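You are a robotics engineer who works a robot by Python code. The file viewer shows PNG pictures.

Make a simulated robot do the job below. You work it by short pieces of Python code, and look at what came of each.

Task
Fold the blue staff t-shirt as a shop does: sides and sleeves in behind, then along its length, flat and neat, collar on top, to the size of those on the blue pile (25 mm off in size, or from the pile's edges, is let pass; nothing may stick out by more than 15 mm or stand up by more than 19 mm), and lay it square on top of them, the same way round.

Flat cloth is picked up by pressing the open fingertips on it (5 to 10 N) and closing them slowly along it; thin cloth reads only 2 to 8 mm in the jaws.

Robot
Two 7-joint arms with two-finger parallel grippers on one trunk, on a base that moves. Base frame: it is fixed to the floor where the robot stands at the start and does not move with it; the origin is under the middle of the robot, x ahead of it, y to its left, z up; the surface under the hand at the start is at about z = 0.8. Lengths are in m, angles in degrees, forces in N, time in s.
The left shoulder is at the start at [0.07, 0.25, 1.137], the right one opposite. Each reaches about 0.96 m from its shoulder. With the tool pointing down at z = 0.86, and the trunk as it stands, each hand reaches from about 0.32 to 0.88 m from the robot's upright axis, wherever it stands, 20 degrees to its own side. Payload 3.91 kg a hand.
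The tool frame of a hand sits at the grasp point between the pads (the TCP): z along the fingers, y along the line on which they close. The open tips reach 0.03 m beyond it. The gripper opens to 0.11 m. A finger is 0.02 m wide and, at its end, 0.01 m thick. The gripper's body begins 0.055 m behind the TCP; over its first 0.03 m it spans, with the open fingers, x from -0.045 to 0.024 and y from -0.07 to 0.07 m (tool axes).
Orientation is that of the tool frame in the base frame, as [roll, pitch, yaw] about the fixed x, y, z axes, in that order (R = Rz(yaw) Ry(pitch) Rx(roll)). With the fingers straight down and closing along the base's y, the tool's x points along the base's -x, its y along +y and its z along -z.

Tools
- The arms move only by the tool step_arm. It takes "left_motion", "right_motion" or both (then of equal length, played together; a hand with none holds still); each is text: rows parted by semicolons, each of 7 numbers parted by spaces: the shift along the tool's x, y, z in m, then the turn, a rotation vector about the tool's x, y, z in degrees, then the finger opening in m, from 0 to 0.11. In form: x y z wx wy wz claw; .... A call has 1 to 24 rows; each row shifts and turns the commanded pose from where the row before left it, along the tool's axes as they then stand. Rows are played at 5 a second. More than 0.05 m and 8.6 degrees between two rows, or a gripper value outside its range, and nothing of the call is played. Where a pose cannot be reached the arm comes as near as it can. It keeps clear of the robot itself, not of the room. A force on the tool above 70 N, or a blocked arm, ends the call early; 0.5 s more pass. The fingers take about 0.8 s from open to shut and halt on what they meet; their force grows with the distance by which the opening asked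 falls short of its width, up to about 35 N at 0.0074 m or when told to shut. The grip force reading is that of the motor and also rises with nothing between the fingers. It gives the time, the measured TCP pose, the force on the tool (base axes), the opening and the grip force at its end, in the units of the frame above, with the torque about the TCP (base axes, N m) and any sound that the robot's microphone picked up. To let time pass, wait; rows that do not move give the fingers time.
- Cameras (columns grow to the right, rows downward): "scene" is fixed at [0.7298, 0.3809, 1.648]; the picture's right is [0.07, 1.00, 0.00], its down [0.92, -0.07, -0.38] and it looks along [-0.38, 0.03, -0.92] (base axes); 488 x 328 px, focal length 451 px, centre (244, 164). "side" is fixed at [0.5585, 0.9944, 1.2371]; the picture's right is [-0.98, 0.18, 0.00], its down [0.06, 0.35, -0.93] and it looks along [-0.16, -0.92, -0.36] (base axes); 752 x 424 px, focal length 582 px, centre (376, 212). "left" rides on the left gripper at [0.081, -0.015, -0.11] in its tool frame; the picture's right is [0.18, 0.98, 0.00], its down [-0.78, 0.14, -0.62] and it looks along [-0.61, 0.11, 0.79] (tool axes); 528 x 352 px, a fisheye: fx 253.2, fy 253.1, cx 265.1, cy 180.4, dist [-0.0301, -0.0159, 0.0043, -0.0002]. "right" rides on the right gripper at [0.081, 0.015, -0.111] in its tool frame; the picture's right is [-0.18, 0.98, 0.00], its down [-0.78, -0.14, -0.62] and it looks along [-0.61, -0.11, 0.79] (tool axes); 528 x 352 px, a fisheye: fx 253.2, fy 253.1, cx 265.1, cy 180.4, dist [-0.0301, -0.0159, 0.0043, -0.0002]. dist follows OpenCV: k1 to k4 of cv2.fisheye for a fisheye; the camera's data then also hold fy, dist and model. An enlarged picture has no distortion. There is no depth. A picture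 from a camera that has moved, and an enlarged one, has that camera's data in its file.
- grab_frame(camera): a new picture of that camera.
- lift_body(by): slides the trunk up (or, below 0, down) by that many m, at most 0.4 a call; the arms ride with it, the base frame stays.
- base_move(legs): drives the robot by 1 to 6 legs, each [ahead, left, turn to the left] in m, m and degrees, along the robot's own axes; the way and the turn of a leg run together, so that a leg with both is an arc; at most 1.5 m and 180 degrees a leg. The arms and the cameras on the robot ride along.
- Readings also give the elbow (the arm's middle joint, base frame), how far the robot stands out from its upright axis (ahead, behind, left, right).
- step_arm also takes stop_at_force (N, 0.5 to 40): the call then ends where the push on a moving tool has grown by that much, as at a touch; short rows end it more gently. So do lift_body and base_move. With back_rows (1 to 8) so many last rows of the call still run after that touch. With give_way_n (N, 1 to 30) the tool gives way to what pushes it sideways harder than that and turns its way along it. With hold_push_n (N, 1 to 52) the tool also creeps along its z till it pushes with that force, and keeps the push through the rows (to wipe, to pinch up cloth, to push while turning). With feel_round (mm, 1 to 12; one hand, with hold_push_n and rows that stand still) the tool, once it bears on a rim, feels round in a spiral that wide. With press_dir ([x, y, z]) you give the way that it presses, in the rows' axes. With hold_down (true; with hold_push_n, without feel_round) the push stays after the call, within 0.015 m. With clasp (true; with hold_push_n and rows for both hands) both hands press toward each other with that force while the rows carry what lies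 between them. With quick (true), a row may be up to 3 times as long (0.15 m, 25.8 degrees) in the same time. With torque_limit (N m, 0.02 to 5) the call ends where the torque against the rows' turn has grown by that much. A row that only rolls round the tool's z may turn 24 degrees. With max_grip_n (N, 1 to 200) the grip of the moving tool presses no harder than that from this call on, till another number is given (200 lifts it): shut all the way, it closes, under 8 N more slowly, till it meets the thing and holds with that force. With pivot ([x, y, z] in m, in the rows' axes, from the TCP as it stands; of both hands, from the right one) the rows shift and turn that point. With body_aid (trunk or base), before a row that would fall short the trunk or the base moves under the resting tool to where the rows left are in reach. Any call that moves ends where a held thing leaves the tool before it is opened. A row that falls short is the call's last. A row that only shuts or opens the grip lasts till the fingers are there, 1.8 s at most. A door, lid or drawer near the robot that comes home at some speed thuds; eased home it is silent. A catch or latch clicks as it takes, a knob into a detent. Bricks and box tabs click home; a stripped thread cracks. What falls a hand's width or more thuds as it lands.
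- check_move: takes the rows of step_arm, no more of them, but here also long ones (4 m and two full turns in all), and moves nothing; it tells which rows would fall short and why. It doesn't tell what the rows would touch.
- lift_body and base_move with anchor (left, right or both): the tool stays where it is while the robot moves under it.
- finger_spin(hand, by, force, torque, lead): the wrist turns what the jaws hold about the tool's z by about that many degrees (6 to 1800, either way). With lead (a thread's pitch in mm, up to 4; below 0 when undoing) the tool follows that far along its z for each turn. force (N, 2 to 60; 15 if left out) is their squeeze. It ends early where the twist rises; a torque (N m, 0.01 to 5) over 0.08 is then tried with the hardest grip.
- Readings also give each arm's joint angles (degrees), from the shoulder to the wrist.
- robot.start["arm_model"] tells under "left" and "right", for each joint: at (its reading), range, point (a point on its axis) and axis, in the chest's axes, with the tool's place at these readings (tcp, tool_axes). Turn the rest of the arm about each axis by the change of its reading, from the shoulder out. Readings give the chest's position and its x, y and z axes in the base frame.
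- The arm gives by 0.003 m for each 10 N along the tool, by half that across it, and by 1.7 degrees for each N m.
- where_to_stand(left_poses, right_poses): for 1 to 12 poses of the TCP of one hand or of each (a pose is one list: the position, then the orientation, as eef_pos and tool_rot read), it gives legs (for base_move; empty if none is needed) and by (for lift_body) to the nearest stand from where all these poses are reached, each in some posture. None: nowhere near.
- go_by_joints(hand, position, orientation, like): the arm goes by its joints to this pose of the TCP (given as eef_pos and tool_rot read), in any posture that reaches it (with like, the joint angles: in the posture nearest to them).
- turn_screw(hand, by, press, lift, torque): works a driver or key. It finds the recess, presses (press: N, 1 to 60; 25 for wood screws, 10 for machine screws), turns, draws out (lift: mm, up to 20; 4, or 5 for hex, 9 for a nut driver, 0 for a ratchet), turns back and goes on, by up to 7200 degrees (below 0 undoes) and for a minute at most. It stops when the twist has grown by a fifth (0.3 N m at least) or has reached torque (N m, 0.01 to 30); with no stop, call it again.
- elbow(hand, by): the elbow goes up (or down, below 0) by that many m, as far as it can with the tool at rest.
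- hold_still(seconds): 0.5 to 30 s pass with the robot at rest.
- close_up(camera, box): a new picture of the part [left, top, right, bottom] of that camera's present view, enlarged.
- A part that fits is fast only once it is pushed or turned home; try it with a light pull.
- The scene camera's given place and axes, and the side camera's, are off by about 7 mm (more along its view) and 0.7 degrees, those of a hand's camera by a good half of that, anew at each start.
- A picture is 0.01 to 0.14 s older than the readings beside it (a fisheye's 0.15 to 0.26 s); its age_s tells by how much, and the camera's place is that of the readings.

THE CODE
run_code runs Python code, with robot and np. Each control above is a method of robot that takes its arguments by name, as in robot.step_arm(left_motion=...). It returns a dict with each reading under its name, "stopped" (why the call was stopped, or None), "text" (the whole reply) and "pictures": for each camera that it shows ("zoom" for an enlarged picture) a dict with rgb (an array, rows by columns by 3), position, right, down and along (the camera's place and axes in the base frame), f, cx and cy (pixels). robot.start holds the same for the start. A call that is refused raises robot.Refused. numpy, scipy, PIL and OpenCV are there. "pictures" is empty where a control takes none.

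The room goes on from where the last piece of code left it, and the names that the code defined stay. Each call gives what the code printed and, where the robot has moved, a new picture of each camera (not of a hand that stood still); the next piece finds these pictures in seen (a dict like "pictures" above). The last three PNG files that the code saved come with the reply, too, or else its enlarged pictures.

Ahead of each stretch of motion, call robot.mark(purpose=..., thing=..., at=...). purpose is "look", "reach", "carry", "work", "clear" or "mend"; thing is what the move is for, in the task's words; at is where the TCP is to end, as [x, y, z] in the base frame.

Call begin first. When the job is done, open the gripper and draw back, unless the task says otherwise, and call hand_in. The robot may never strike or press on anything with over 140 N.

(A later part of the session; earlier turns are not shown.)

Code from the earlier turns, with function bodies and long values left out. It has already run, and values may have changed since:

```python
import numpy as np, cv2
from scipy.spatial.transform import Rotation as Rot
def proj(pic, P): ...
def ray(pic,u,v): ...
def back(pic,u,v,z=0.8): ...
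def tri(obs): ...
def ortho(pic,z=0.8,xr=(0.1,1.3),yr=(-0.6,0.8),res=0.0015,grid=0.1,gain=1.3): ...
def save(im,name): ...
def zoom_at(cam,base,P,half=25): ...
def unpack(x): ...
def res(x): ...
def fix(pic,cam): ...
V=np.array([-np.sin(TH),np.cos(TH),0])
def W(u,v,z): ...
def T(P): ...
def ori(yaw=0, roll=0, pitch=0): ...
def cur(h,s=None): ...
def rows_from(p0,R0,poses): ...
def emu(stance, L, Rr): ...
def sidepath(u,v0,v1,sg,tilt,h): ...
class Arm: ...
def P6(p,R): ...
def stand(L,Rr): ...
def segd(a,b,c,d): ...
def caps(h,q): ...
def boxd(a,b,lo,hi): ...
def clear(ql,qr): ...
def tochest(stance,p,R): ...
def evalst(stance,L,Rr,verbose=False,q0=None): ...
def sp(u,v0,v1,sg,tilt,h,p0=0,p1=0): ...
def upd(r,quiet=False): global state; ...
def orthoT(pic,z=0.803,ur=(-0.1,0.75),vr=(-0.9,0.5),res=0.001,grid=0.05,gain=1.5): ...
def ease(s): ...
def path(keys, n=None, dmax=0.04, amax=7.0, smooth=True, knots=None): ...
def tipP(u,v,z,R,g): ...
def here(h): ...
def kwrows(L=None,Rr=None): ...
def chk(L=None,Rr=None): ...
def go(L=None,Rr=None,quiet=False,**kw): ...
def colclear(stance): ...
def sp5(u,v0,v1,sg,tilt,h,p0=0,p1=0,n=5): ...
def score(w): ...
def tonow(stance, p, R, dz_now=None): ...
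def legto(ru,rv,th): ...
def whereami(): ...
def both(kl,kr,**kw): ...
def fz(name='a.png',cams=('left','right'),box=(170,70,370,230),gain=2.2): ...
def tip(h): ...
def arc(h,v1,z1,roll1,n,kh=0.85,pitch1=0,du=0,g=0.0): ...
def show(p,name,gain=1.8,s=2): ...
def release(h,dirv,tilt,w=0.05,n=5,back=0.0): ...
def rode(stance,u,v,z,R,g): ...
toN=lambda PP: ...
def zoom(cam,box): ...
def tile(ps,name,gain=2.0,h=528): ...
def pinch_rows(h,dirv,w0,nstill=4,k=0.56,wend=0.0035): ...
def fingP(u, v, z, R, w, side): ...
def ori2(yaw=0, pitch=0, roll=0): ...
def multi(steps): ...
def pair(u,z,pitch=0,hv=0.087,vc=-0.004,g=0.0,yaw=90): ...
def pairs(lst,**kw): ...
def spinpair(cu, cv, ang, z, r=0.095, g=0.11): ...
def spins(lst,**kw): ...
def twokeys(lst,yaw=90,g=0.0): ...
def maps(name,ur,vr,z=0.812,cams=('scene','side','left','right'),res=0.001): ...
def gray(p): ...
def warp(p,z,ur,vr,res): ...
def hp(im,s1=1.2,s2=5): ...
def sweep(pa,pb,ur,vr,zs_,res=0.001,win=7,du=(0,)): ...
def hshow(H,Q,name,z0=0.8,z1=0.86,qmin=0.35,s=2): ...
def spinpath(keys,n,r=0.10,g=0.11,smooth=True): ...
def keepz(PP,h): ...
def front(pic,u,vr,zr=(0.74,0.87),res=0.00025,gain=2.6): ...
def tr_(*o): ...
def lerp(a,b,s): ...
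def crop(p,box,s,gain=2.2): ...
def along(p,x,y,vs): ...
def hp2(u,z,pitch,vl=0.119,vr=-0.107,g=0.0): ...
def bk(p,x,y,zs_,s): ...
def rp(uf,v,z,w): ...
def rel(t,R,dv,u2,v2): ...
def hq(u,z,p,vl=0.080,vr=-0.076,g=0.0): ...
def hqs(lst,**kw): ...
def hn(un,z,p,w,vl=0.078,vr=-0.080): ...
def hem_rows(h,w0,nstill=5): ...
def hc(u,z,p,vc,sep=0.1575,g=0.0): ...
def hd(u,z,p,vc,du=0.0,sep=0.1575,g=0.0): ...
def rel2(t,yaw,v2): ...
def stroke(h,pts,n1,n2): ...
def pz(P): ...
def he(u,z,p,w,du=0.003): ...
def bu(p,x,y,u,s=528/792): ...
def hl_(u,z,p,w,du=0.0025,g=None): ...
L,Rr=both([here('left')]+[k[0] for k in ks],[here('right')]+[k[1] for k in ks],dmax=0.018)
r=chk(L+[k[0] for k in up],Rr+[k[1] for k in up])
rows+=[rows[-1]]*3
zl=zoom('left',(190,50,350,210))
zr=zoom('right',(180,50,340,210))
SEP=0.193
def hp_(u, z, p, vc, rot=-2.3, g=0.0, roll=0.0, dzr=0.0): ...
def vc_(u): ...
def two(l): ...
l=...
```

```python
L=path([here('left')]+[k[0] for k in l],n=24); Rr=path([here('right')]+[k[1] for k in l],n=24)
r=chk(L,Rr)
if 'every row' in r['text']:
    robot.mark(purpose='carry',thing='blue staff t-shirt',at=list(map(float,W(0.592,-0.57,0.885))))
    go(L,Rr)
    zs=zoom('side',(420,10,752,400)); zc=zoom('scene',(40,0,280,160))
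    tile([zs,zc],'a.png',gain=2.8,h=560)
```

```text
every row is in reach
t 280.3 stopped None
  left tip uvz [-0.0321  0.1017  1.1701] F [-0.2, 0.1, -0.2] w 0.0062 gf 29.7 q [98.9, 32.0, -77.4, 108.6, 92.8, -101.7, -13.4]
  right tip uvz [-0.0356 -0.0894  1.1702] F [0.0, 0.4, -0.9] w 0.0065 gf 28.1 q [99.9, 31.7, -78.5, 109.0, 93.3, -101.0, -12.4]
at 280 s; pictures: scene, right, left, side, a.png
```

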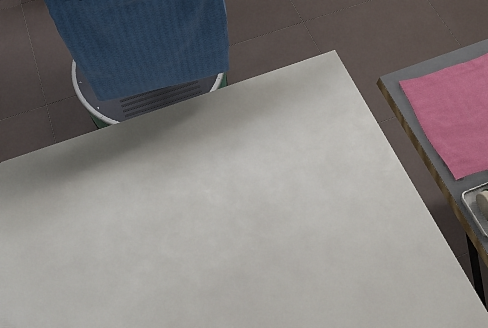

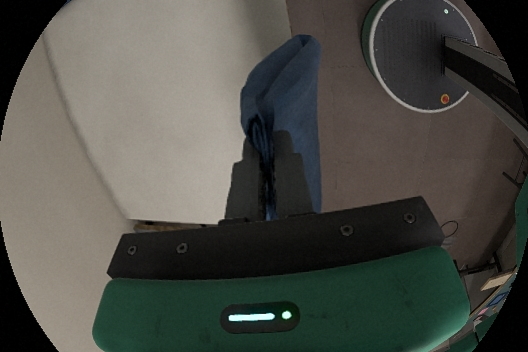

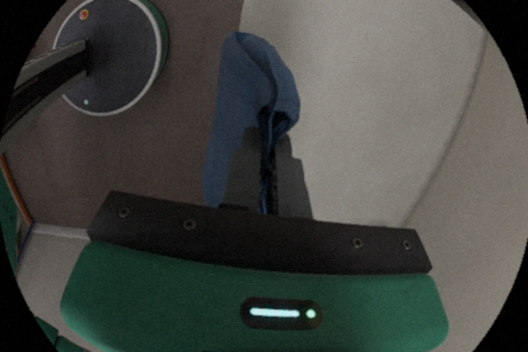

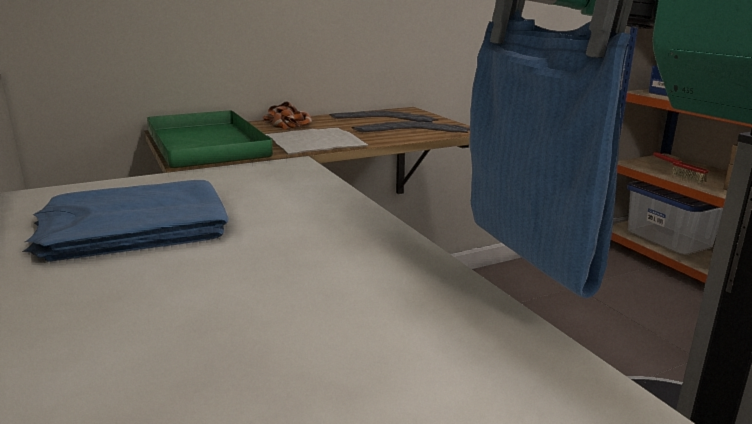

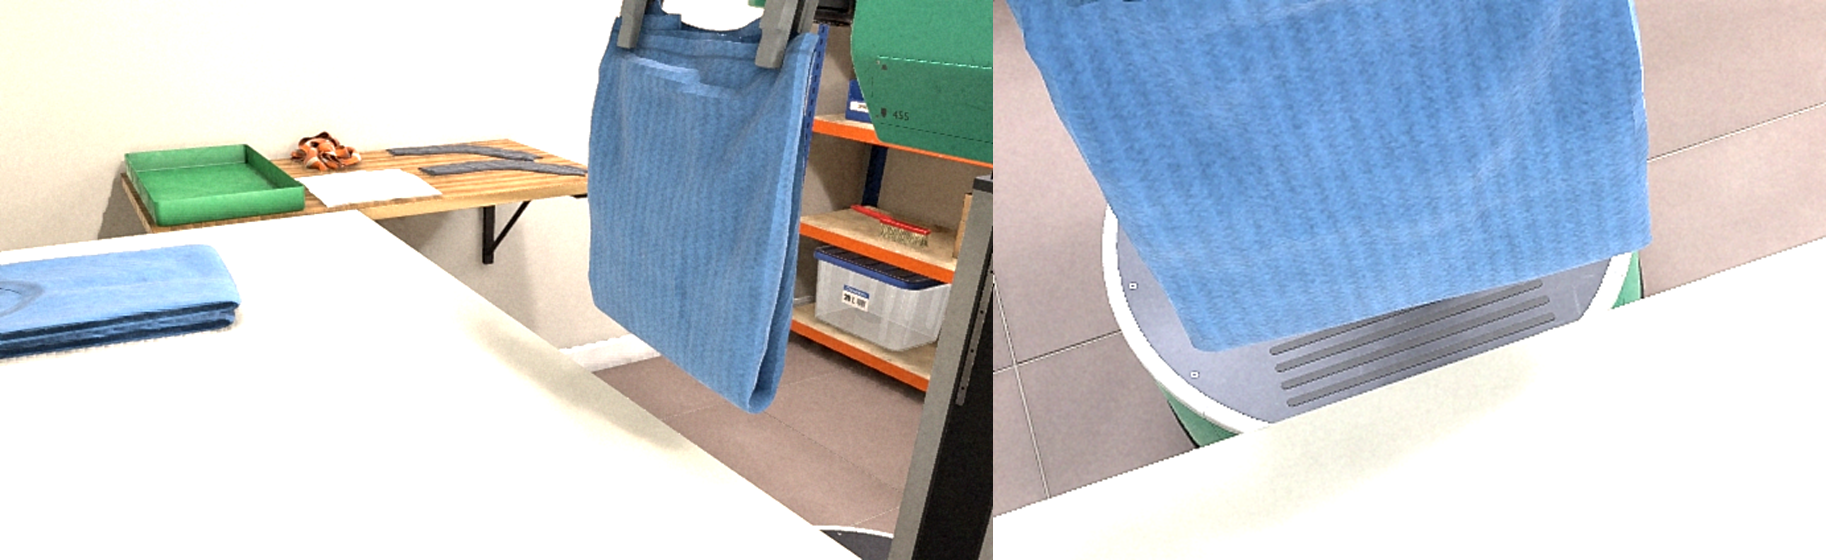

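```python
sd=fix(seen['side'],'side'); sc=fix(seen['scene'],'scene')
print(tr_((sd,589,296),(sc,229,69)),tr_((sd,475,223),(sc,90,100)))
leg=legto(-0.158,-0.541,-2.3); print(leg)
robot.mark(purpose='carry',thing='blue staff t-shirt',at=list(map(float,W(0.592,-0.57,0.885))))
r=upd(robot.base_move(legs=[leg])); print(r['text'][:600]); print(whereami())
G={c:robot.grab_frame(camera=c)['pictures'][c] for c in('side','left','right')}
tile([G['left'],G['right']],'b.png')
```

```text
(array([-0.0167,  0.149 ,  0.875 ]), [[-2.0, 1.0], [0.1, -1.3]]) (array([-0.0504, -0.1395,  0.8659]), [[1.1, -0.6], [0.0, 1.0]])
[0.4317558162107555, -0.5391981795324793, -2.0999999999999943]
t 284.5 stopped None
  left tip uvz [ 0.3885 -0.4537  1.1695] F [0.1, -0.1, -0.5] w 0.0062 gf 29.7 q [98.8, 32.0, -77.4, 108.6, 92.7, -101.8, -13.4]
  right tip uvz [ 0.3791 -0.6453  1.1693] F [-0.3, 0.4, -0.9] w 0.0065 gf 28.2 q [99.8, 31.7, -78.5, 109.1, 93.2, -101.0, -12.4]
time: 284.5
left_eef_pos: [0.737, -0.0726, 1.1991]
left_tool_rot: [170.1, -0.2, 104.6]
left_ft_force: [0.1, -0.1, -0.5]
left_torque: [0.01, -0.08, 0.01]
left_grip_width: 0.0062
left_finger_force: 29.7
left_joint angles: [98.8, 32.0, -77.4, 108.6, 92.7, -101.8, -13.4]
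left_elbow: [0.527, 0.232, 1.296]
right_eef_pos: [0.7823, -0.2588, 1.1988]
right_tool_rot: [-170.0, -0.2, -75.3]
right_ft_force: [-0.3, 0.4, -0.9]
right_torque: [0.0, -0.11, 0.0]
right_grip_width: 0.0065
right_finger_force: 28.2
right_joint angles: [99.8, 31.7, -78.5, 109.1, 93.2, -101.0, -12.4]
right_elbow: [0.752, -0.6279, 1.301
(array([-0.1604, -0.5315]), np.float64(-1.7), 0.101)
at 285 s; pictures: scene, right, left, side, b.png
```

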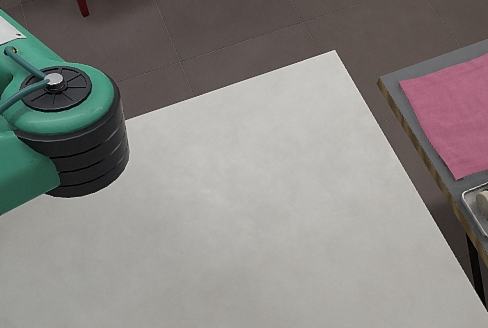

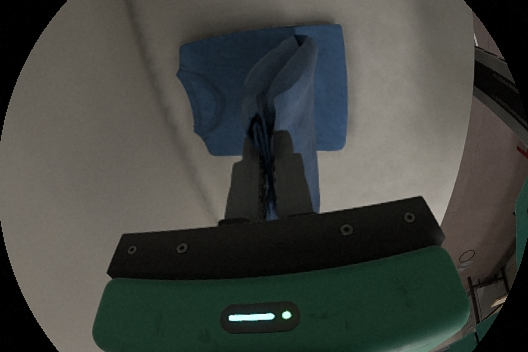

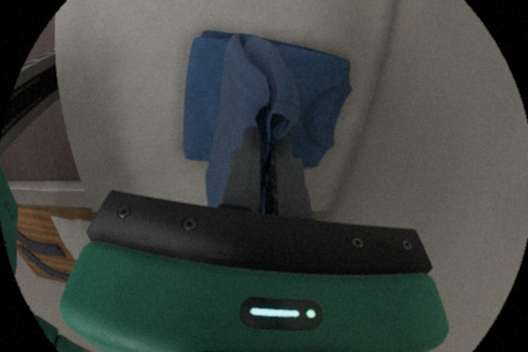

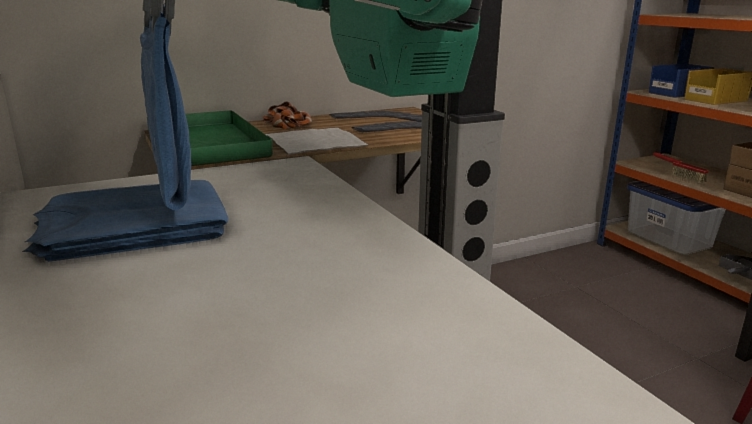

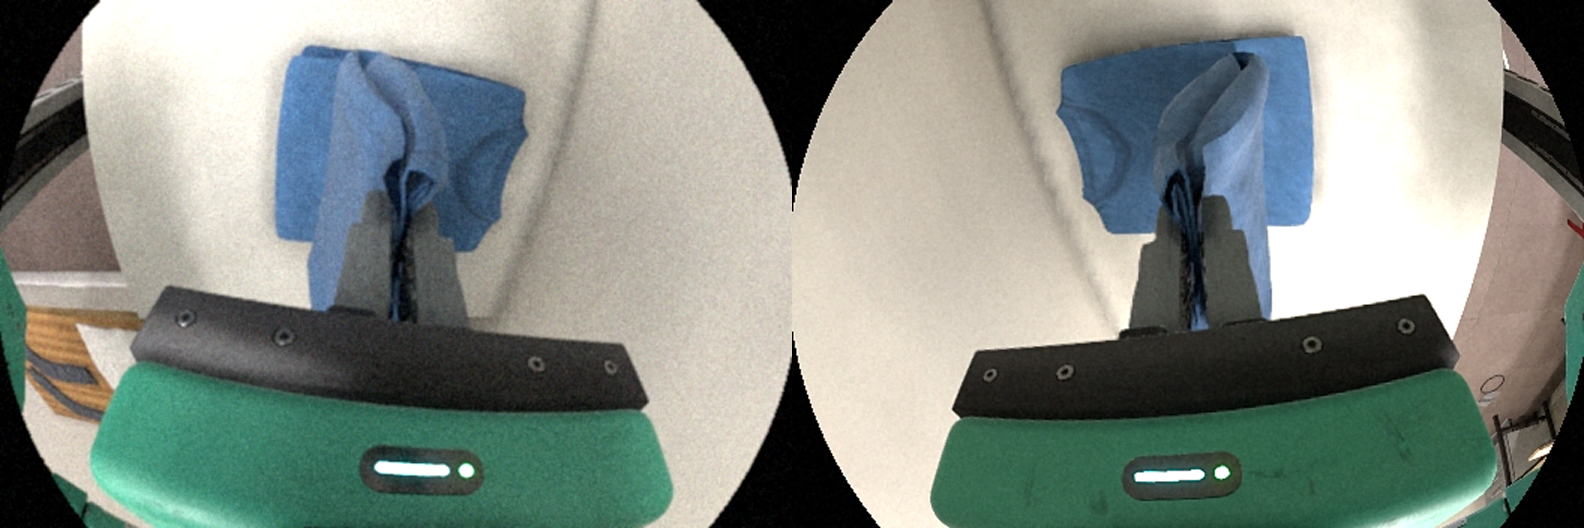

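```python
zl=zoom('left',(170,15,370,185)); zr=zoom('right',(165,10,365,180))
tile([zl,zr],'b.png',gain=2.6,h=792)
save(np.hstack([orthoT(p,z=0.828,ur=(0.25,0.75),vr=(-0.76,-0.38),res=0.0006,grid=0.05,gain=2.2) for p in (zl,zr)]),'m.png')
zs=zoom('side',(10,150,250,280)); zsf=fix(zs,'side'); tile([zs],'a.png',gain=2.8,h=636)
```

```text
at 286 s; pictures: b.png, m.png, a.png
```

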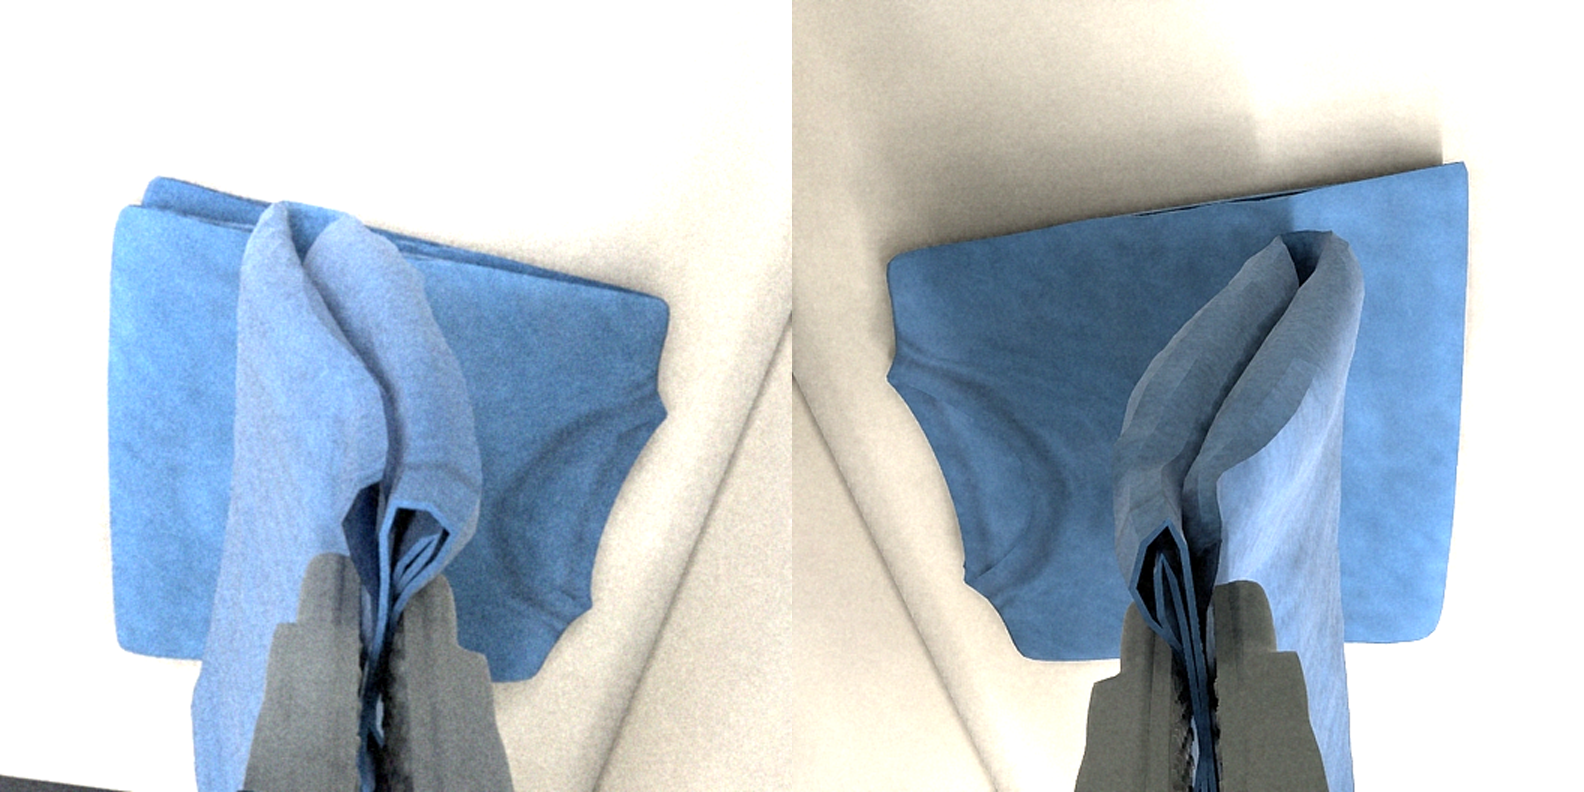

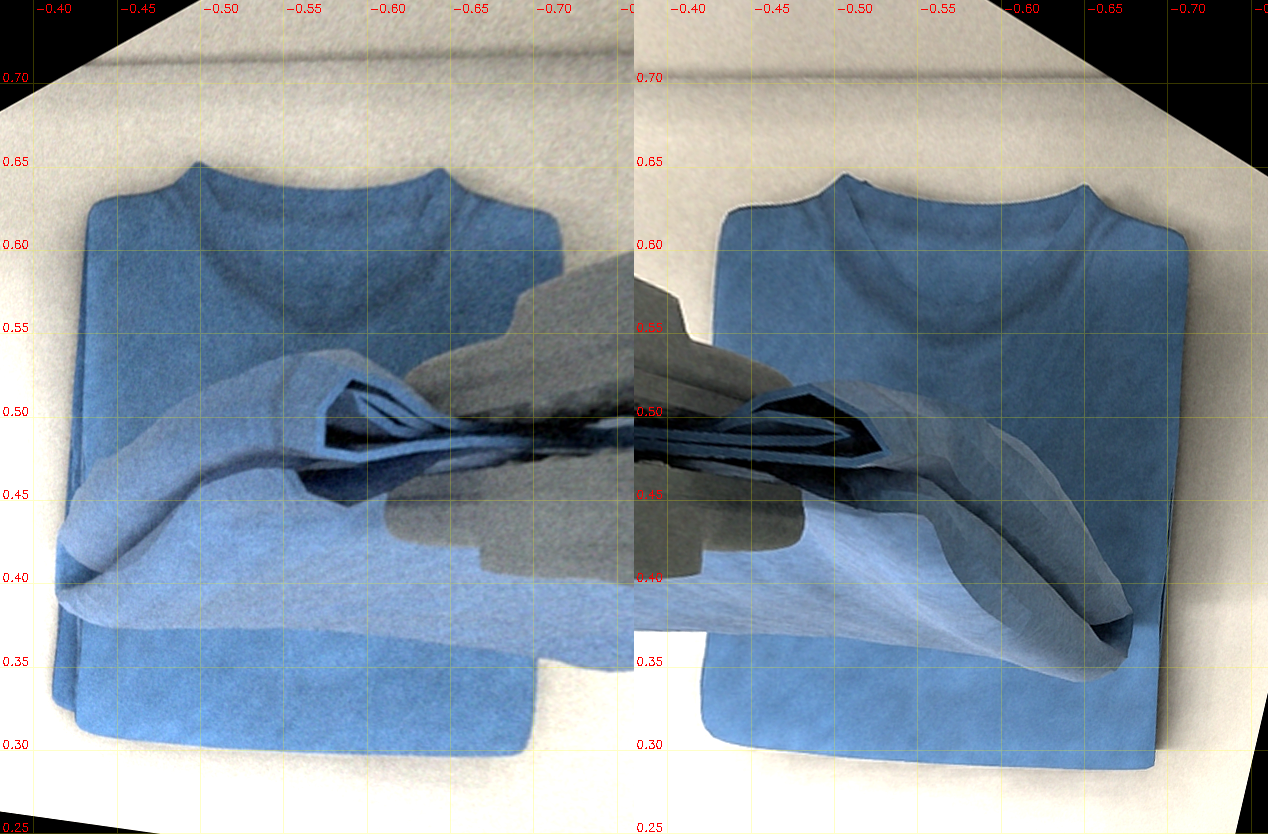

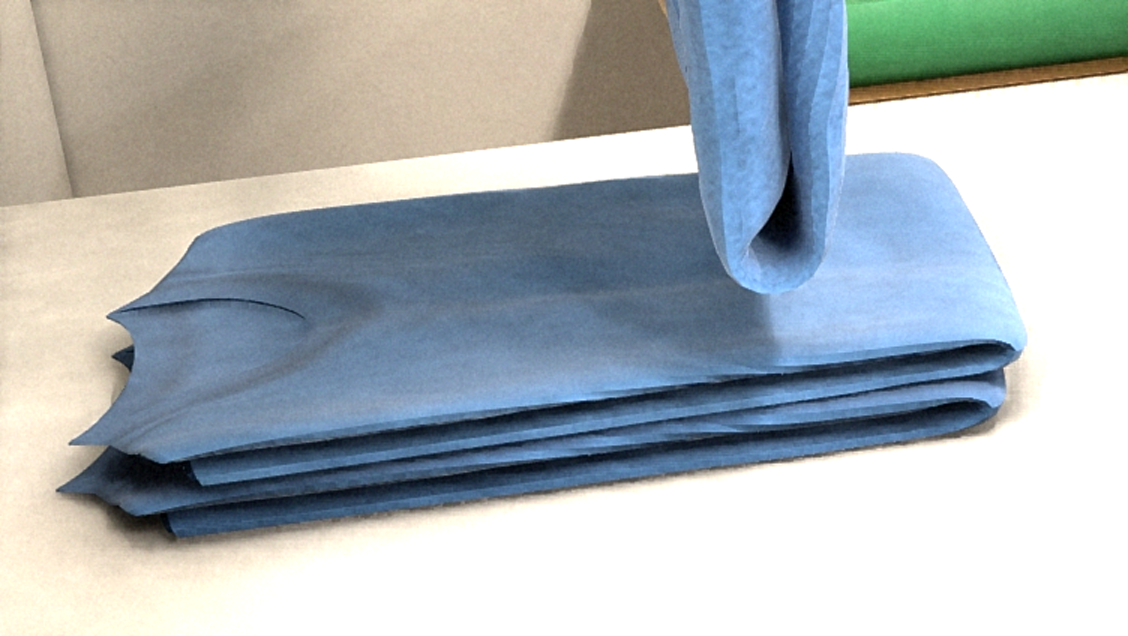

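```python
k=528/792; k2=424/636
S=lambda x,y:(zsf,x*k2,y*k2); Lc=lambda x,y:(zl,x*k,y*k); Rc=lambda x,y:(zr,(x-792)*k,y*k)
print('spikeL',tr_(S(68,444),Lc(668,415),Rc(965,580)),tr_(Lc(668,415),Rc(965,580)))
print('spikeR',tr_(S(106,316),Lc(592,605),Rc(887,378)),tr_(Lc(592,605),Rc(887,378)))
print('shL',tr_(S(160,462),Lc(664,301),Rc(1022,655)))
print('NL',tr_(S(1020,348),Lc(125,207),Rc(1432,636)))
print('NL lower',tr_(S(1003,405),Lc(155,179)))
print('table under NL',np.round(T(back(zsf,170*k2,539*k2,0.801)),3),np.round(T(back(zsf,960*k2,433*k2,0.801)),3))
print('hang L',tr_(S(772,293),Lc(305,208)))
# heights along the left edge, taking v from the hand cameras
def bv(p,x,y,v):
    d=ray(p,x,y); P0=p['position']; t=(v-T(P0)[1])/(d@V); return np.round(T(P0+t*d),4)
for x,y,v in ((165,458,-0.436),(400,420,-0.433),(700,372,-0.43),(980,338,-0.426),(172,538,-0.432),(600,480,-0.42),(940,434,-0.412)): print(bv(zsf,x*k2,y*k2,v))
for x,y,v in ((230,222,-0.712),(500,190,-0.704),(690,174,-0.70),(900,153,-0.693)): print('far',bv(zsf,x*k2,y*k2,v))
```

```text
spikeL (array([ 0.6553, -0.5015,  0.8187]), [[-0.8, 1.4], [-4.1, 0.6], [-2.6, 2.0]]) (array([ 0.6578, -0.501 ,  0.8148]), [[-3.5, -0.9], [-3.0, 1.0]])
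spikeR (array([ 0.6502, -0.6484,  0.8179]), [[-1.4, 0.9], [-4.0, -0.0], [-3.5, 2.3]]) (array([ 0.6526, -0.6489,  0.8144]), [[-3.4, -1.1], [-4.1, 1.2]])
shL (array([ 0.6216, -0.4365,  0.8306]), [[-3.1, 2.6], [-1.8, 3.8], [1.2, 2.1]])
NL (array([ 0.3134, -0.4248,  0.8282]), [[2.1, -1.9], [-2.6, -2.3], [-3.3, -1.2]])
NL lower (array([ 0.3275, -0.4138,  0.8086]), [[-3.1, 0.4], [-2.4, -0.8]])
table under NL [ 0.622 -0.438  0.801] [ 0.344 -0.411  0.801]
hang L (array([ 0.4042, -0.4116,  0.87  ]), [[6.4, 0.1], [4.7, 1.7]])
[ 0.6182 -0.436   0.8332]
[ 0.541  -0.433   0.8348]
[ 0.4356 -0.43    0.8364]
[ 0.3299 -0.426   0.8337]
[ 0.621  -0.432   0.8037]
[ 0.477  -0.42    0.8031]
[ 0.3516 -0.412   0.8015]
far [ 0.6013 -0.712   0.833 ]
far [ 0.4901 -0.704   0.8344]
far [ 0.4078 -0.7     0.8316]
far [ 0.3121 -0.693   0.8308]
at 286 s; pictures: none, as the robot has not moved
```

```python
SEP=0.1925
def vc_(u): return -0.560-0.042*(u-0.31)
def hz(u,z,p,g=0.0): return hp_(u,z,p,vc_(u),rot=-2.6,g=g)
a=hz(0.312,1.143,12)
L=path([here('left'),a[0]],n=9); Rr=path([here('right'),a[1]],n=9)
r=chk(L,Rr)
if 'every row' in r['text']:
    robot.mark(purpose='carry',thing='blue staff t-shirt',at=list(map(float,W(0.597,-0.572,0.882))))
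    go(L,Rr)
    zs=zoom('side',(110,150,290,270)); zsf=fix(zs,'side'); tile([zs],'a.png',gain=2.8,h=636)
    zl=zoom('left',(170,15,370,185)); zr=zoom('right',(165,10,365,180))
    save(np.hstack([orthoT(p,z=0.84,ur=(0.22,0.5),vr=(-0.76,-0.38),res=0.0006,grid=0.05,gain=2.2) for p in (zl,zr)]),'m.png')
```

```text
every row is in reach
t 288.3 stopped None
  left tip uvz [ 0.3159 -0.4639  1.1429] F [-0.1, -0.1, -0.6] w 0.0062 gf 29.9 q [97.3, 32.4, -77.3, 122.0, 91.9, -100.7, -1.4]
  right tip uvz [ 0.3073 -0.6559  1.1429] F [-0.1, 0.6, -0.5] w 0.0065 gf 28.3 q [98.0, 36.1, -77.8, 123.8, 92.9, -100.1, -1.4]
at 289 s; pictures: scene, right, left, side, a.png, m.png
```

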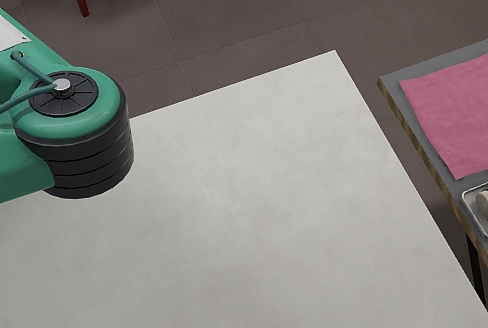

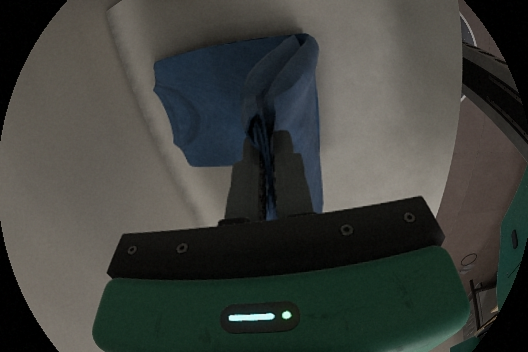

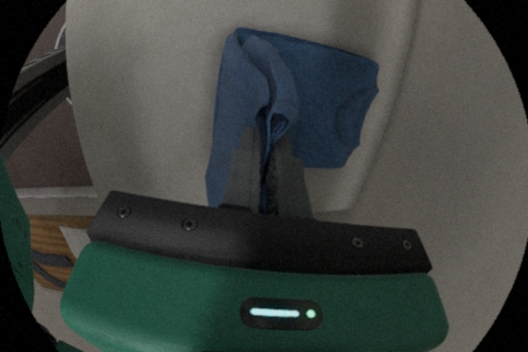

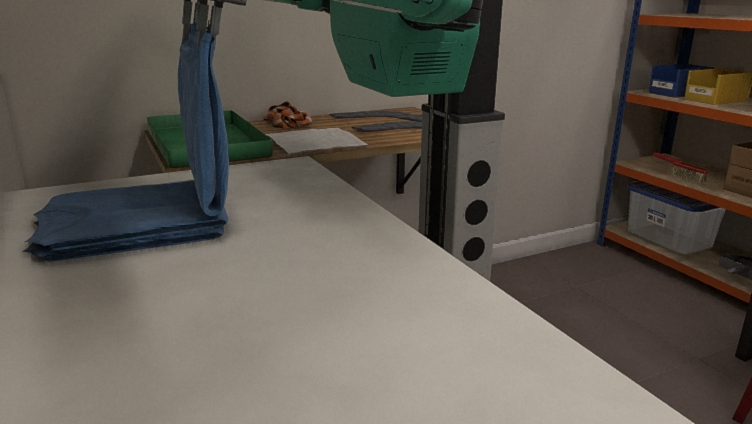

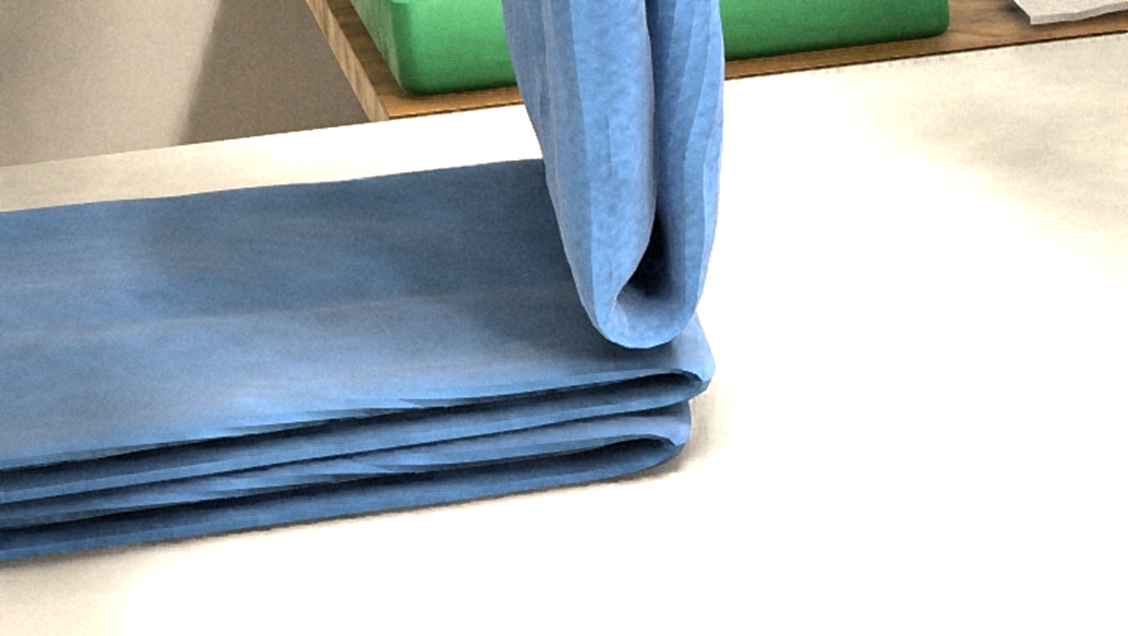

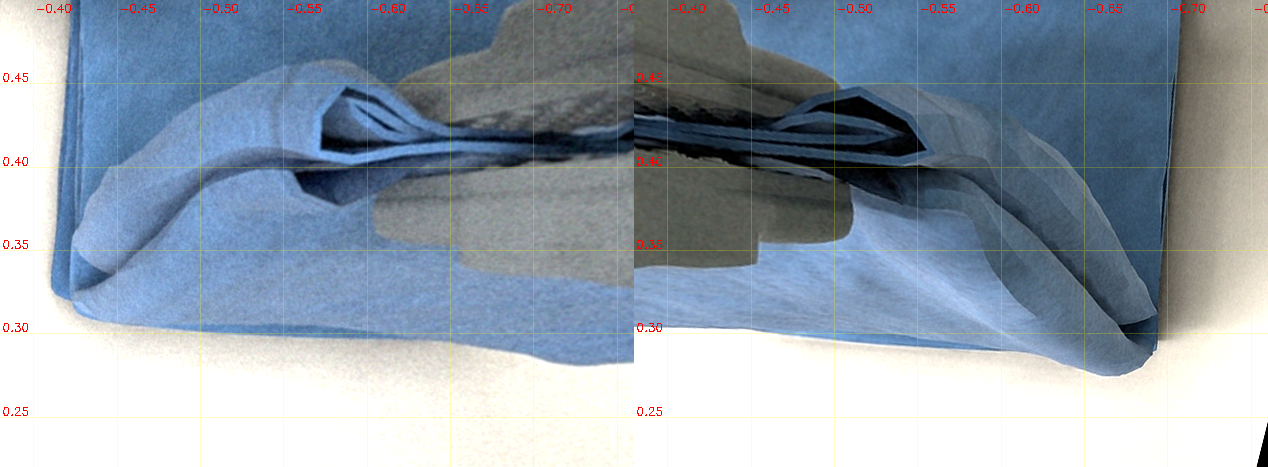

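```python
def hy(u,z,p,rot,g=0.0): return hp_(u,z,p,vc_(u),rot=rot,g=g)
a=hy(0.293,1.137,12,1.0)
L=path([here('left'),a[0]],n=5); Rr=path([here('right'),a[1]],n=5)
ks=[a,hy(0.303,1.124,11,0.8),hy(0.352,1.089,8,-1.0),hy(0.44,1.02,4,-2.6)]
L+=path([k[0] for k in ks],n=13,knots=[0,0.2,0.55,1]); Rr+=path([k[1] for k in ks],n=13,knots=[0,0.2,0.55,1])
r=chk(L,Rr)
if 'every row' in r['text']:
    robot.mark(purpose='carry',thing='blue staff t-shirt',at=list(map(float,W(0.597,-0.572,0.882))))
    go(L,Rr)
    zs=zoom('side',(60,90,290,270)); zsf=fix(zs,'side'); tile([zs],'a.png',gain=2.8,h=636)
    G={c:robot.grab_frame(camera=c)['pictures'][c] for c in('left','right')}
    save(np.hstack([orthoT(G[c],z=0.845,ur=(0.22,0.7),vr=(-0.76,-0.38),res=0.0006,grid=0.05,gain=2.2) for c in G]),'m.png')
```

```text
every row is in reach
t 293.5 stopped None
  left tip uvz [ 0.445  -0.4694  1.0196] F [-0.2, 0.1, -0.3] w 0.0062 gf 29.4 q [87.0, 28.3, -85.5, 97.5, 83.8, -91.7, -21.7]
  right tip uvz [ 0.4359 -0.6608  1.0196] F [0.0, 0.0, -0.6] w 0.0062 gf 28.2 q [87.4, 31.7, -86.0, 99.8, 83.9, -91.2, -21.8]
at 294 s; pictures: scene, right, left, side, a.png, m.png
```

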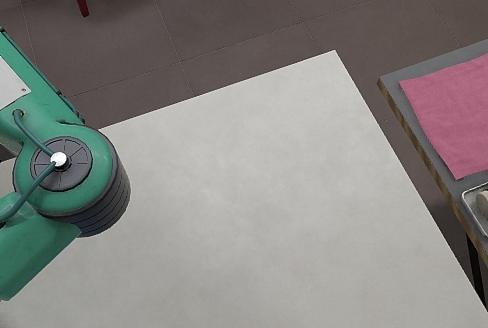

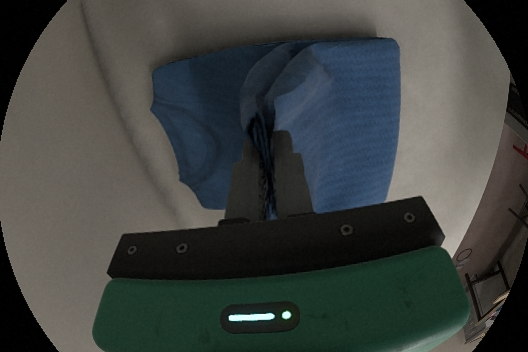

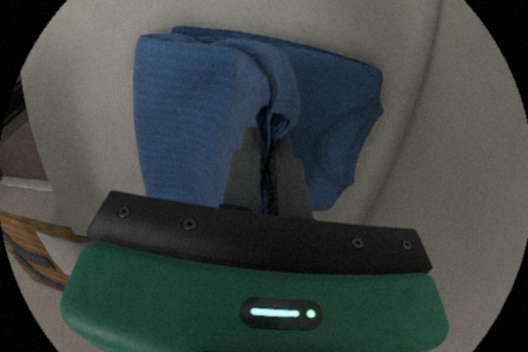

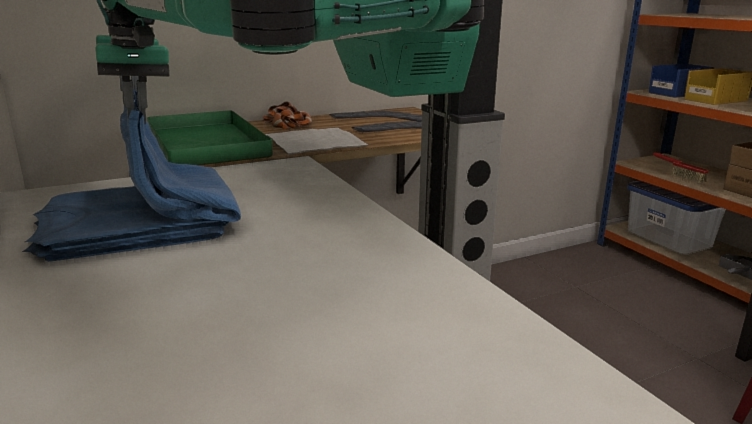

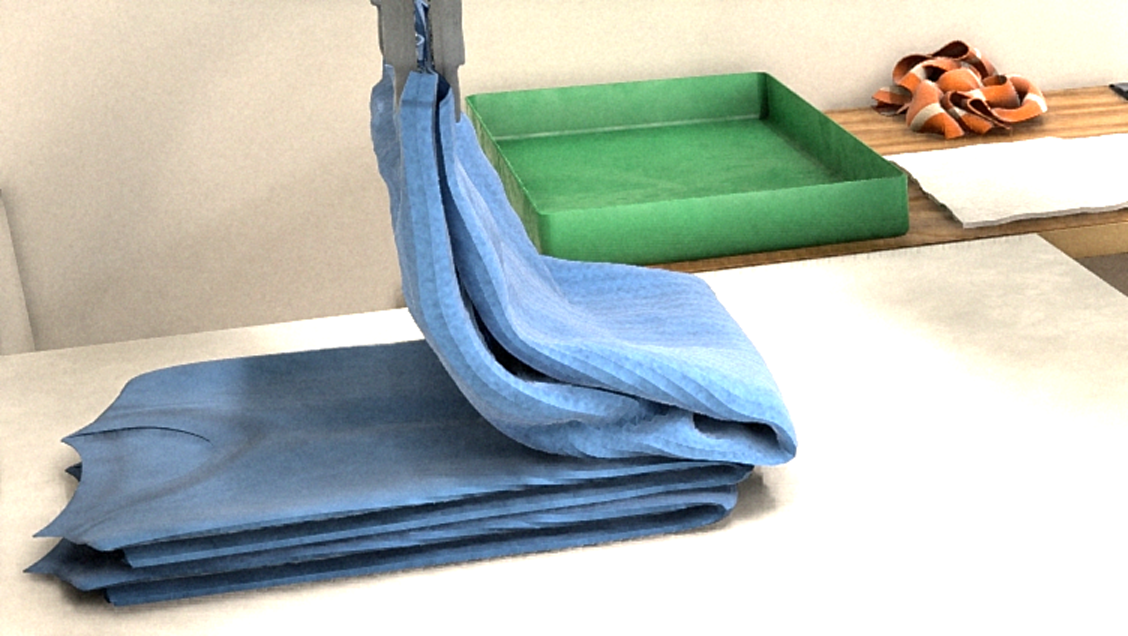

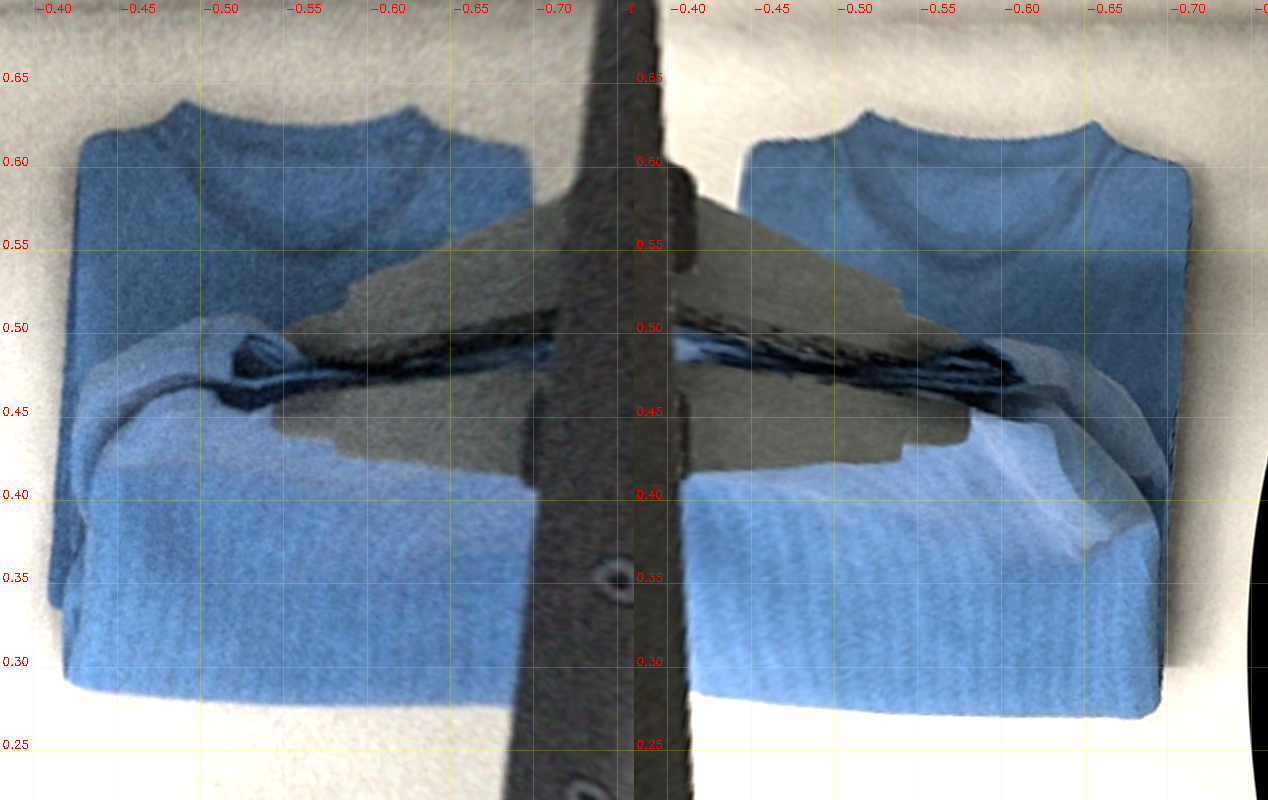

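```python
ks=[hy(0.535,0.948,1,-2.6),hy(0.581,0.888,0,-2.6),hy(0.595,0.856,0,-2.6)]
L=path([here('left')]+[k[0] for k in ks],n=14); Rr=path([here('right')]+[k[1] for k in ks],n=14)
r=chk(L,Rr)
if 'every row' in r['text']:
    robot.mark(purpose='carry',thing='blue staff t-shirt',at=list(map(float,(L[-1][0]+Rr[-1][0])/2)))
    go(L,Rr)
    zs=zoom('side',(10,140,250,280)); zsf=fix(zs,'side'); tile([zs],'a.png',gain=2.8,h=636)
    G={c:robot.grab_frame(camera=c)['pictures'][c] for c in('left','right')}
    save(np.hstack([orthoT(G[c],z=0.85,ur=(0.22,0.7),vr=(-0.76,-0.38),res=0.0006,grid=0.05,gain=2.2) for c in G]),'m.png')
    fz('b.png',box=(150,50,380,230))
```

```text
every row is in reach
t 297.9 stopped None
  left tip uvz [ 0.5992 -0.4764  0.8573] F [-0.8, -0.3, 1.8] w 0.0065 gf 29.9 q [76.3, 9.4, -88.4, 47.8, 80.0, -80.3, -51.7]
  right tip uvz [ 0.5899 -0.6699  0.858 ] F [-0.8, 0.1, 2.5] w 0.0065 gf 29.1 q [76.4, 13.4, -88.6, 51.2, 80.6, -80.4, -50.4]
at 299 s; pictures: scene, right, left, side, a.png, m.png, b.png
```

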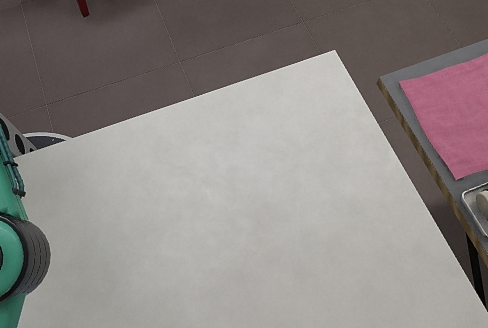

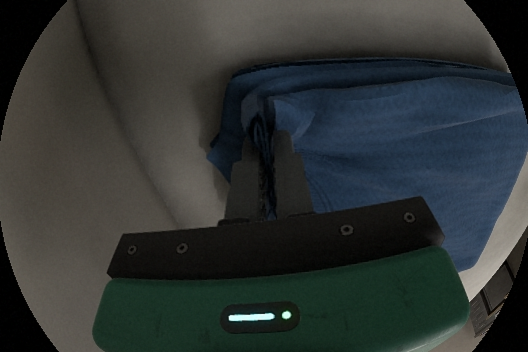

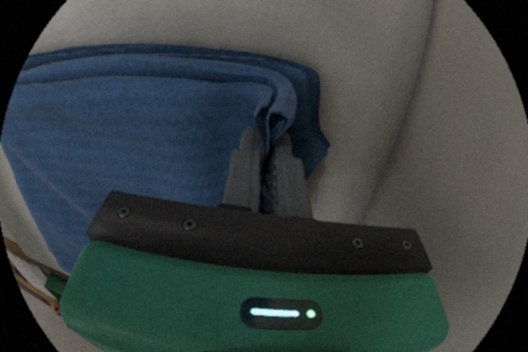

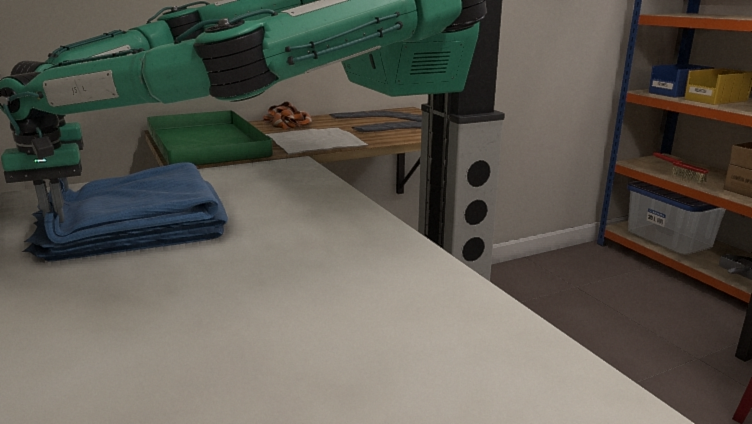

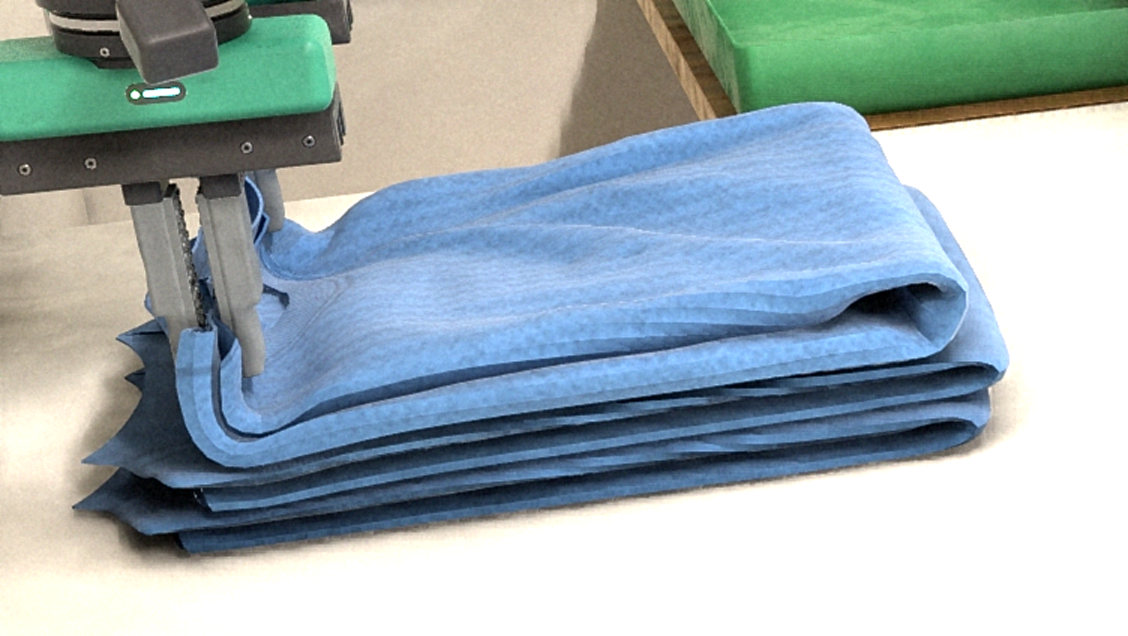

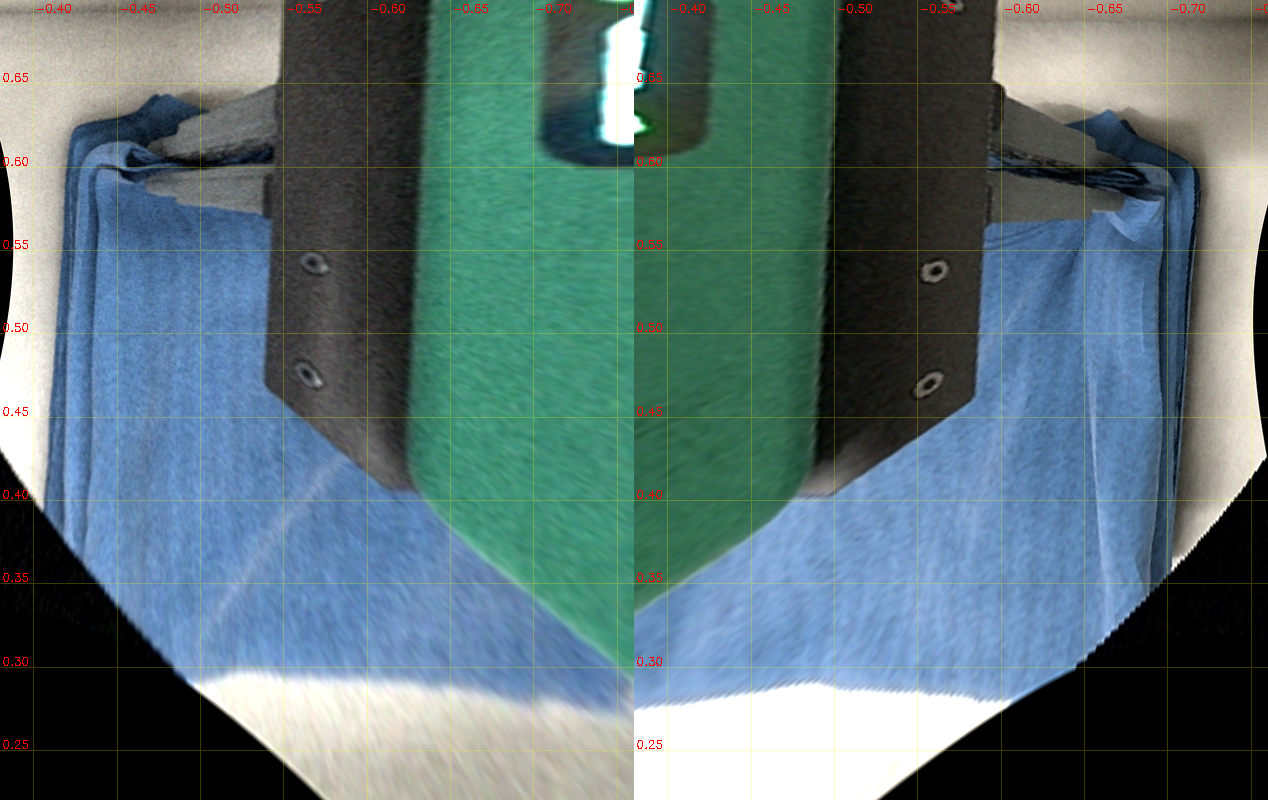

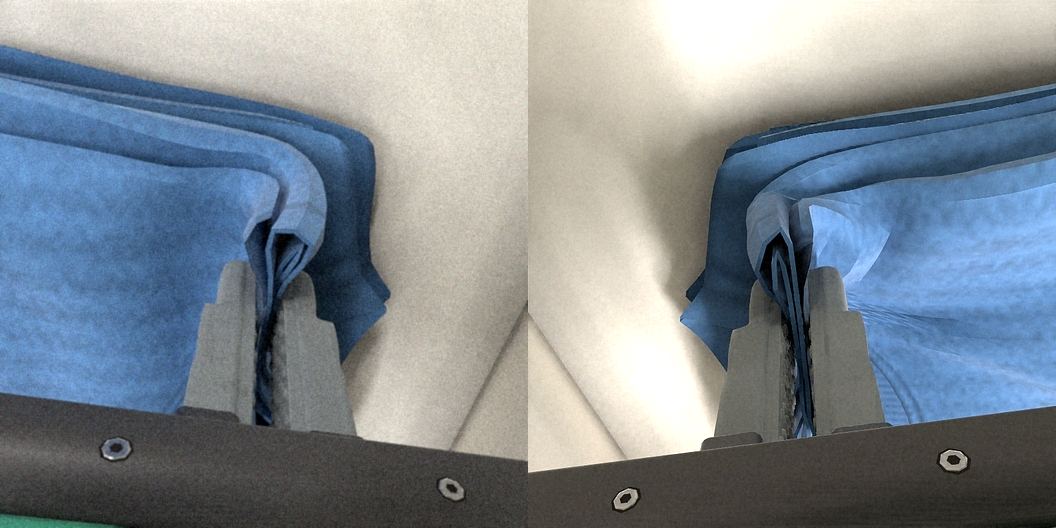

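```python
k2=424/636
for nm,(x,y,v) in dict(ourL=(968,300,-0.428),pileL=(1009,360,-0.424),topL=(900,275,-0.44),botL=(900,360,-0.428),farTop=(820,102,-0.68),farEnd=(868,125,-0.69),pileFar=(915,190,-0.693),farMid=(420,178,-0.68),farLow=(310,232,-0.68),hemTop=(200,328,-0.437),bend=(215,466,-0.432),sideMid=(600,332,-0.44)).items(): print(nm,bv(zsf,x*k2,y*k2,v))
```

```text
ourL [ 0.3264 -0.428   0.859 ]
pileL [ 0.3129 -0.424   0.8316]
topL [ 0.3505 -0.44    0.8698]
botL [ 0.356  -0.428   0.8375]
farTop [ 0.3423 -0.68    0.8792]
farEnd [ 0.3196 -0.69    0.862 ]
pileFar [ 0.2998 -0.693   0.8245]
farMid [ 0.522  -0.68    0.8653]
farLow [ 0.5707 -0.68    0.8462]
hemTop [ 0.6013 -0.437   0.8891]
bend [ 0.6054 -0.432   0.8365]
sideMid [ 0.4666 -0.44    0.8641]
at 299 s; pictures: none, as the robot has not moved
```

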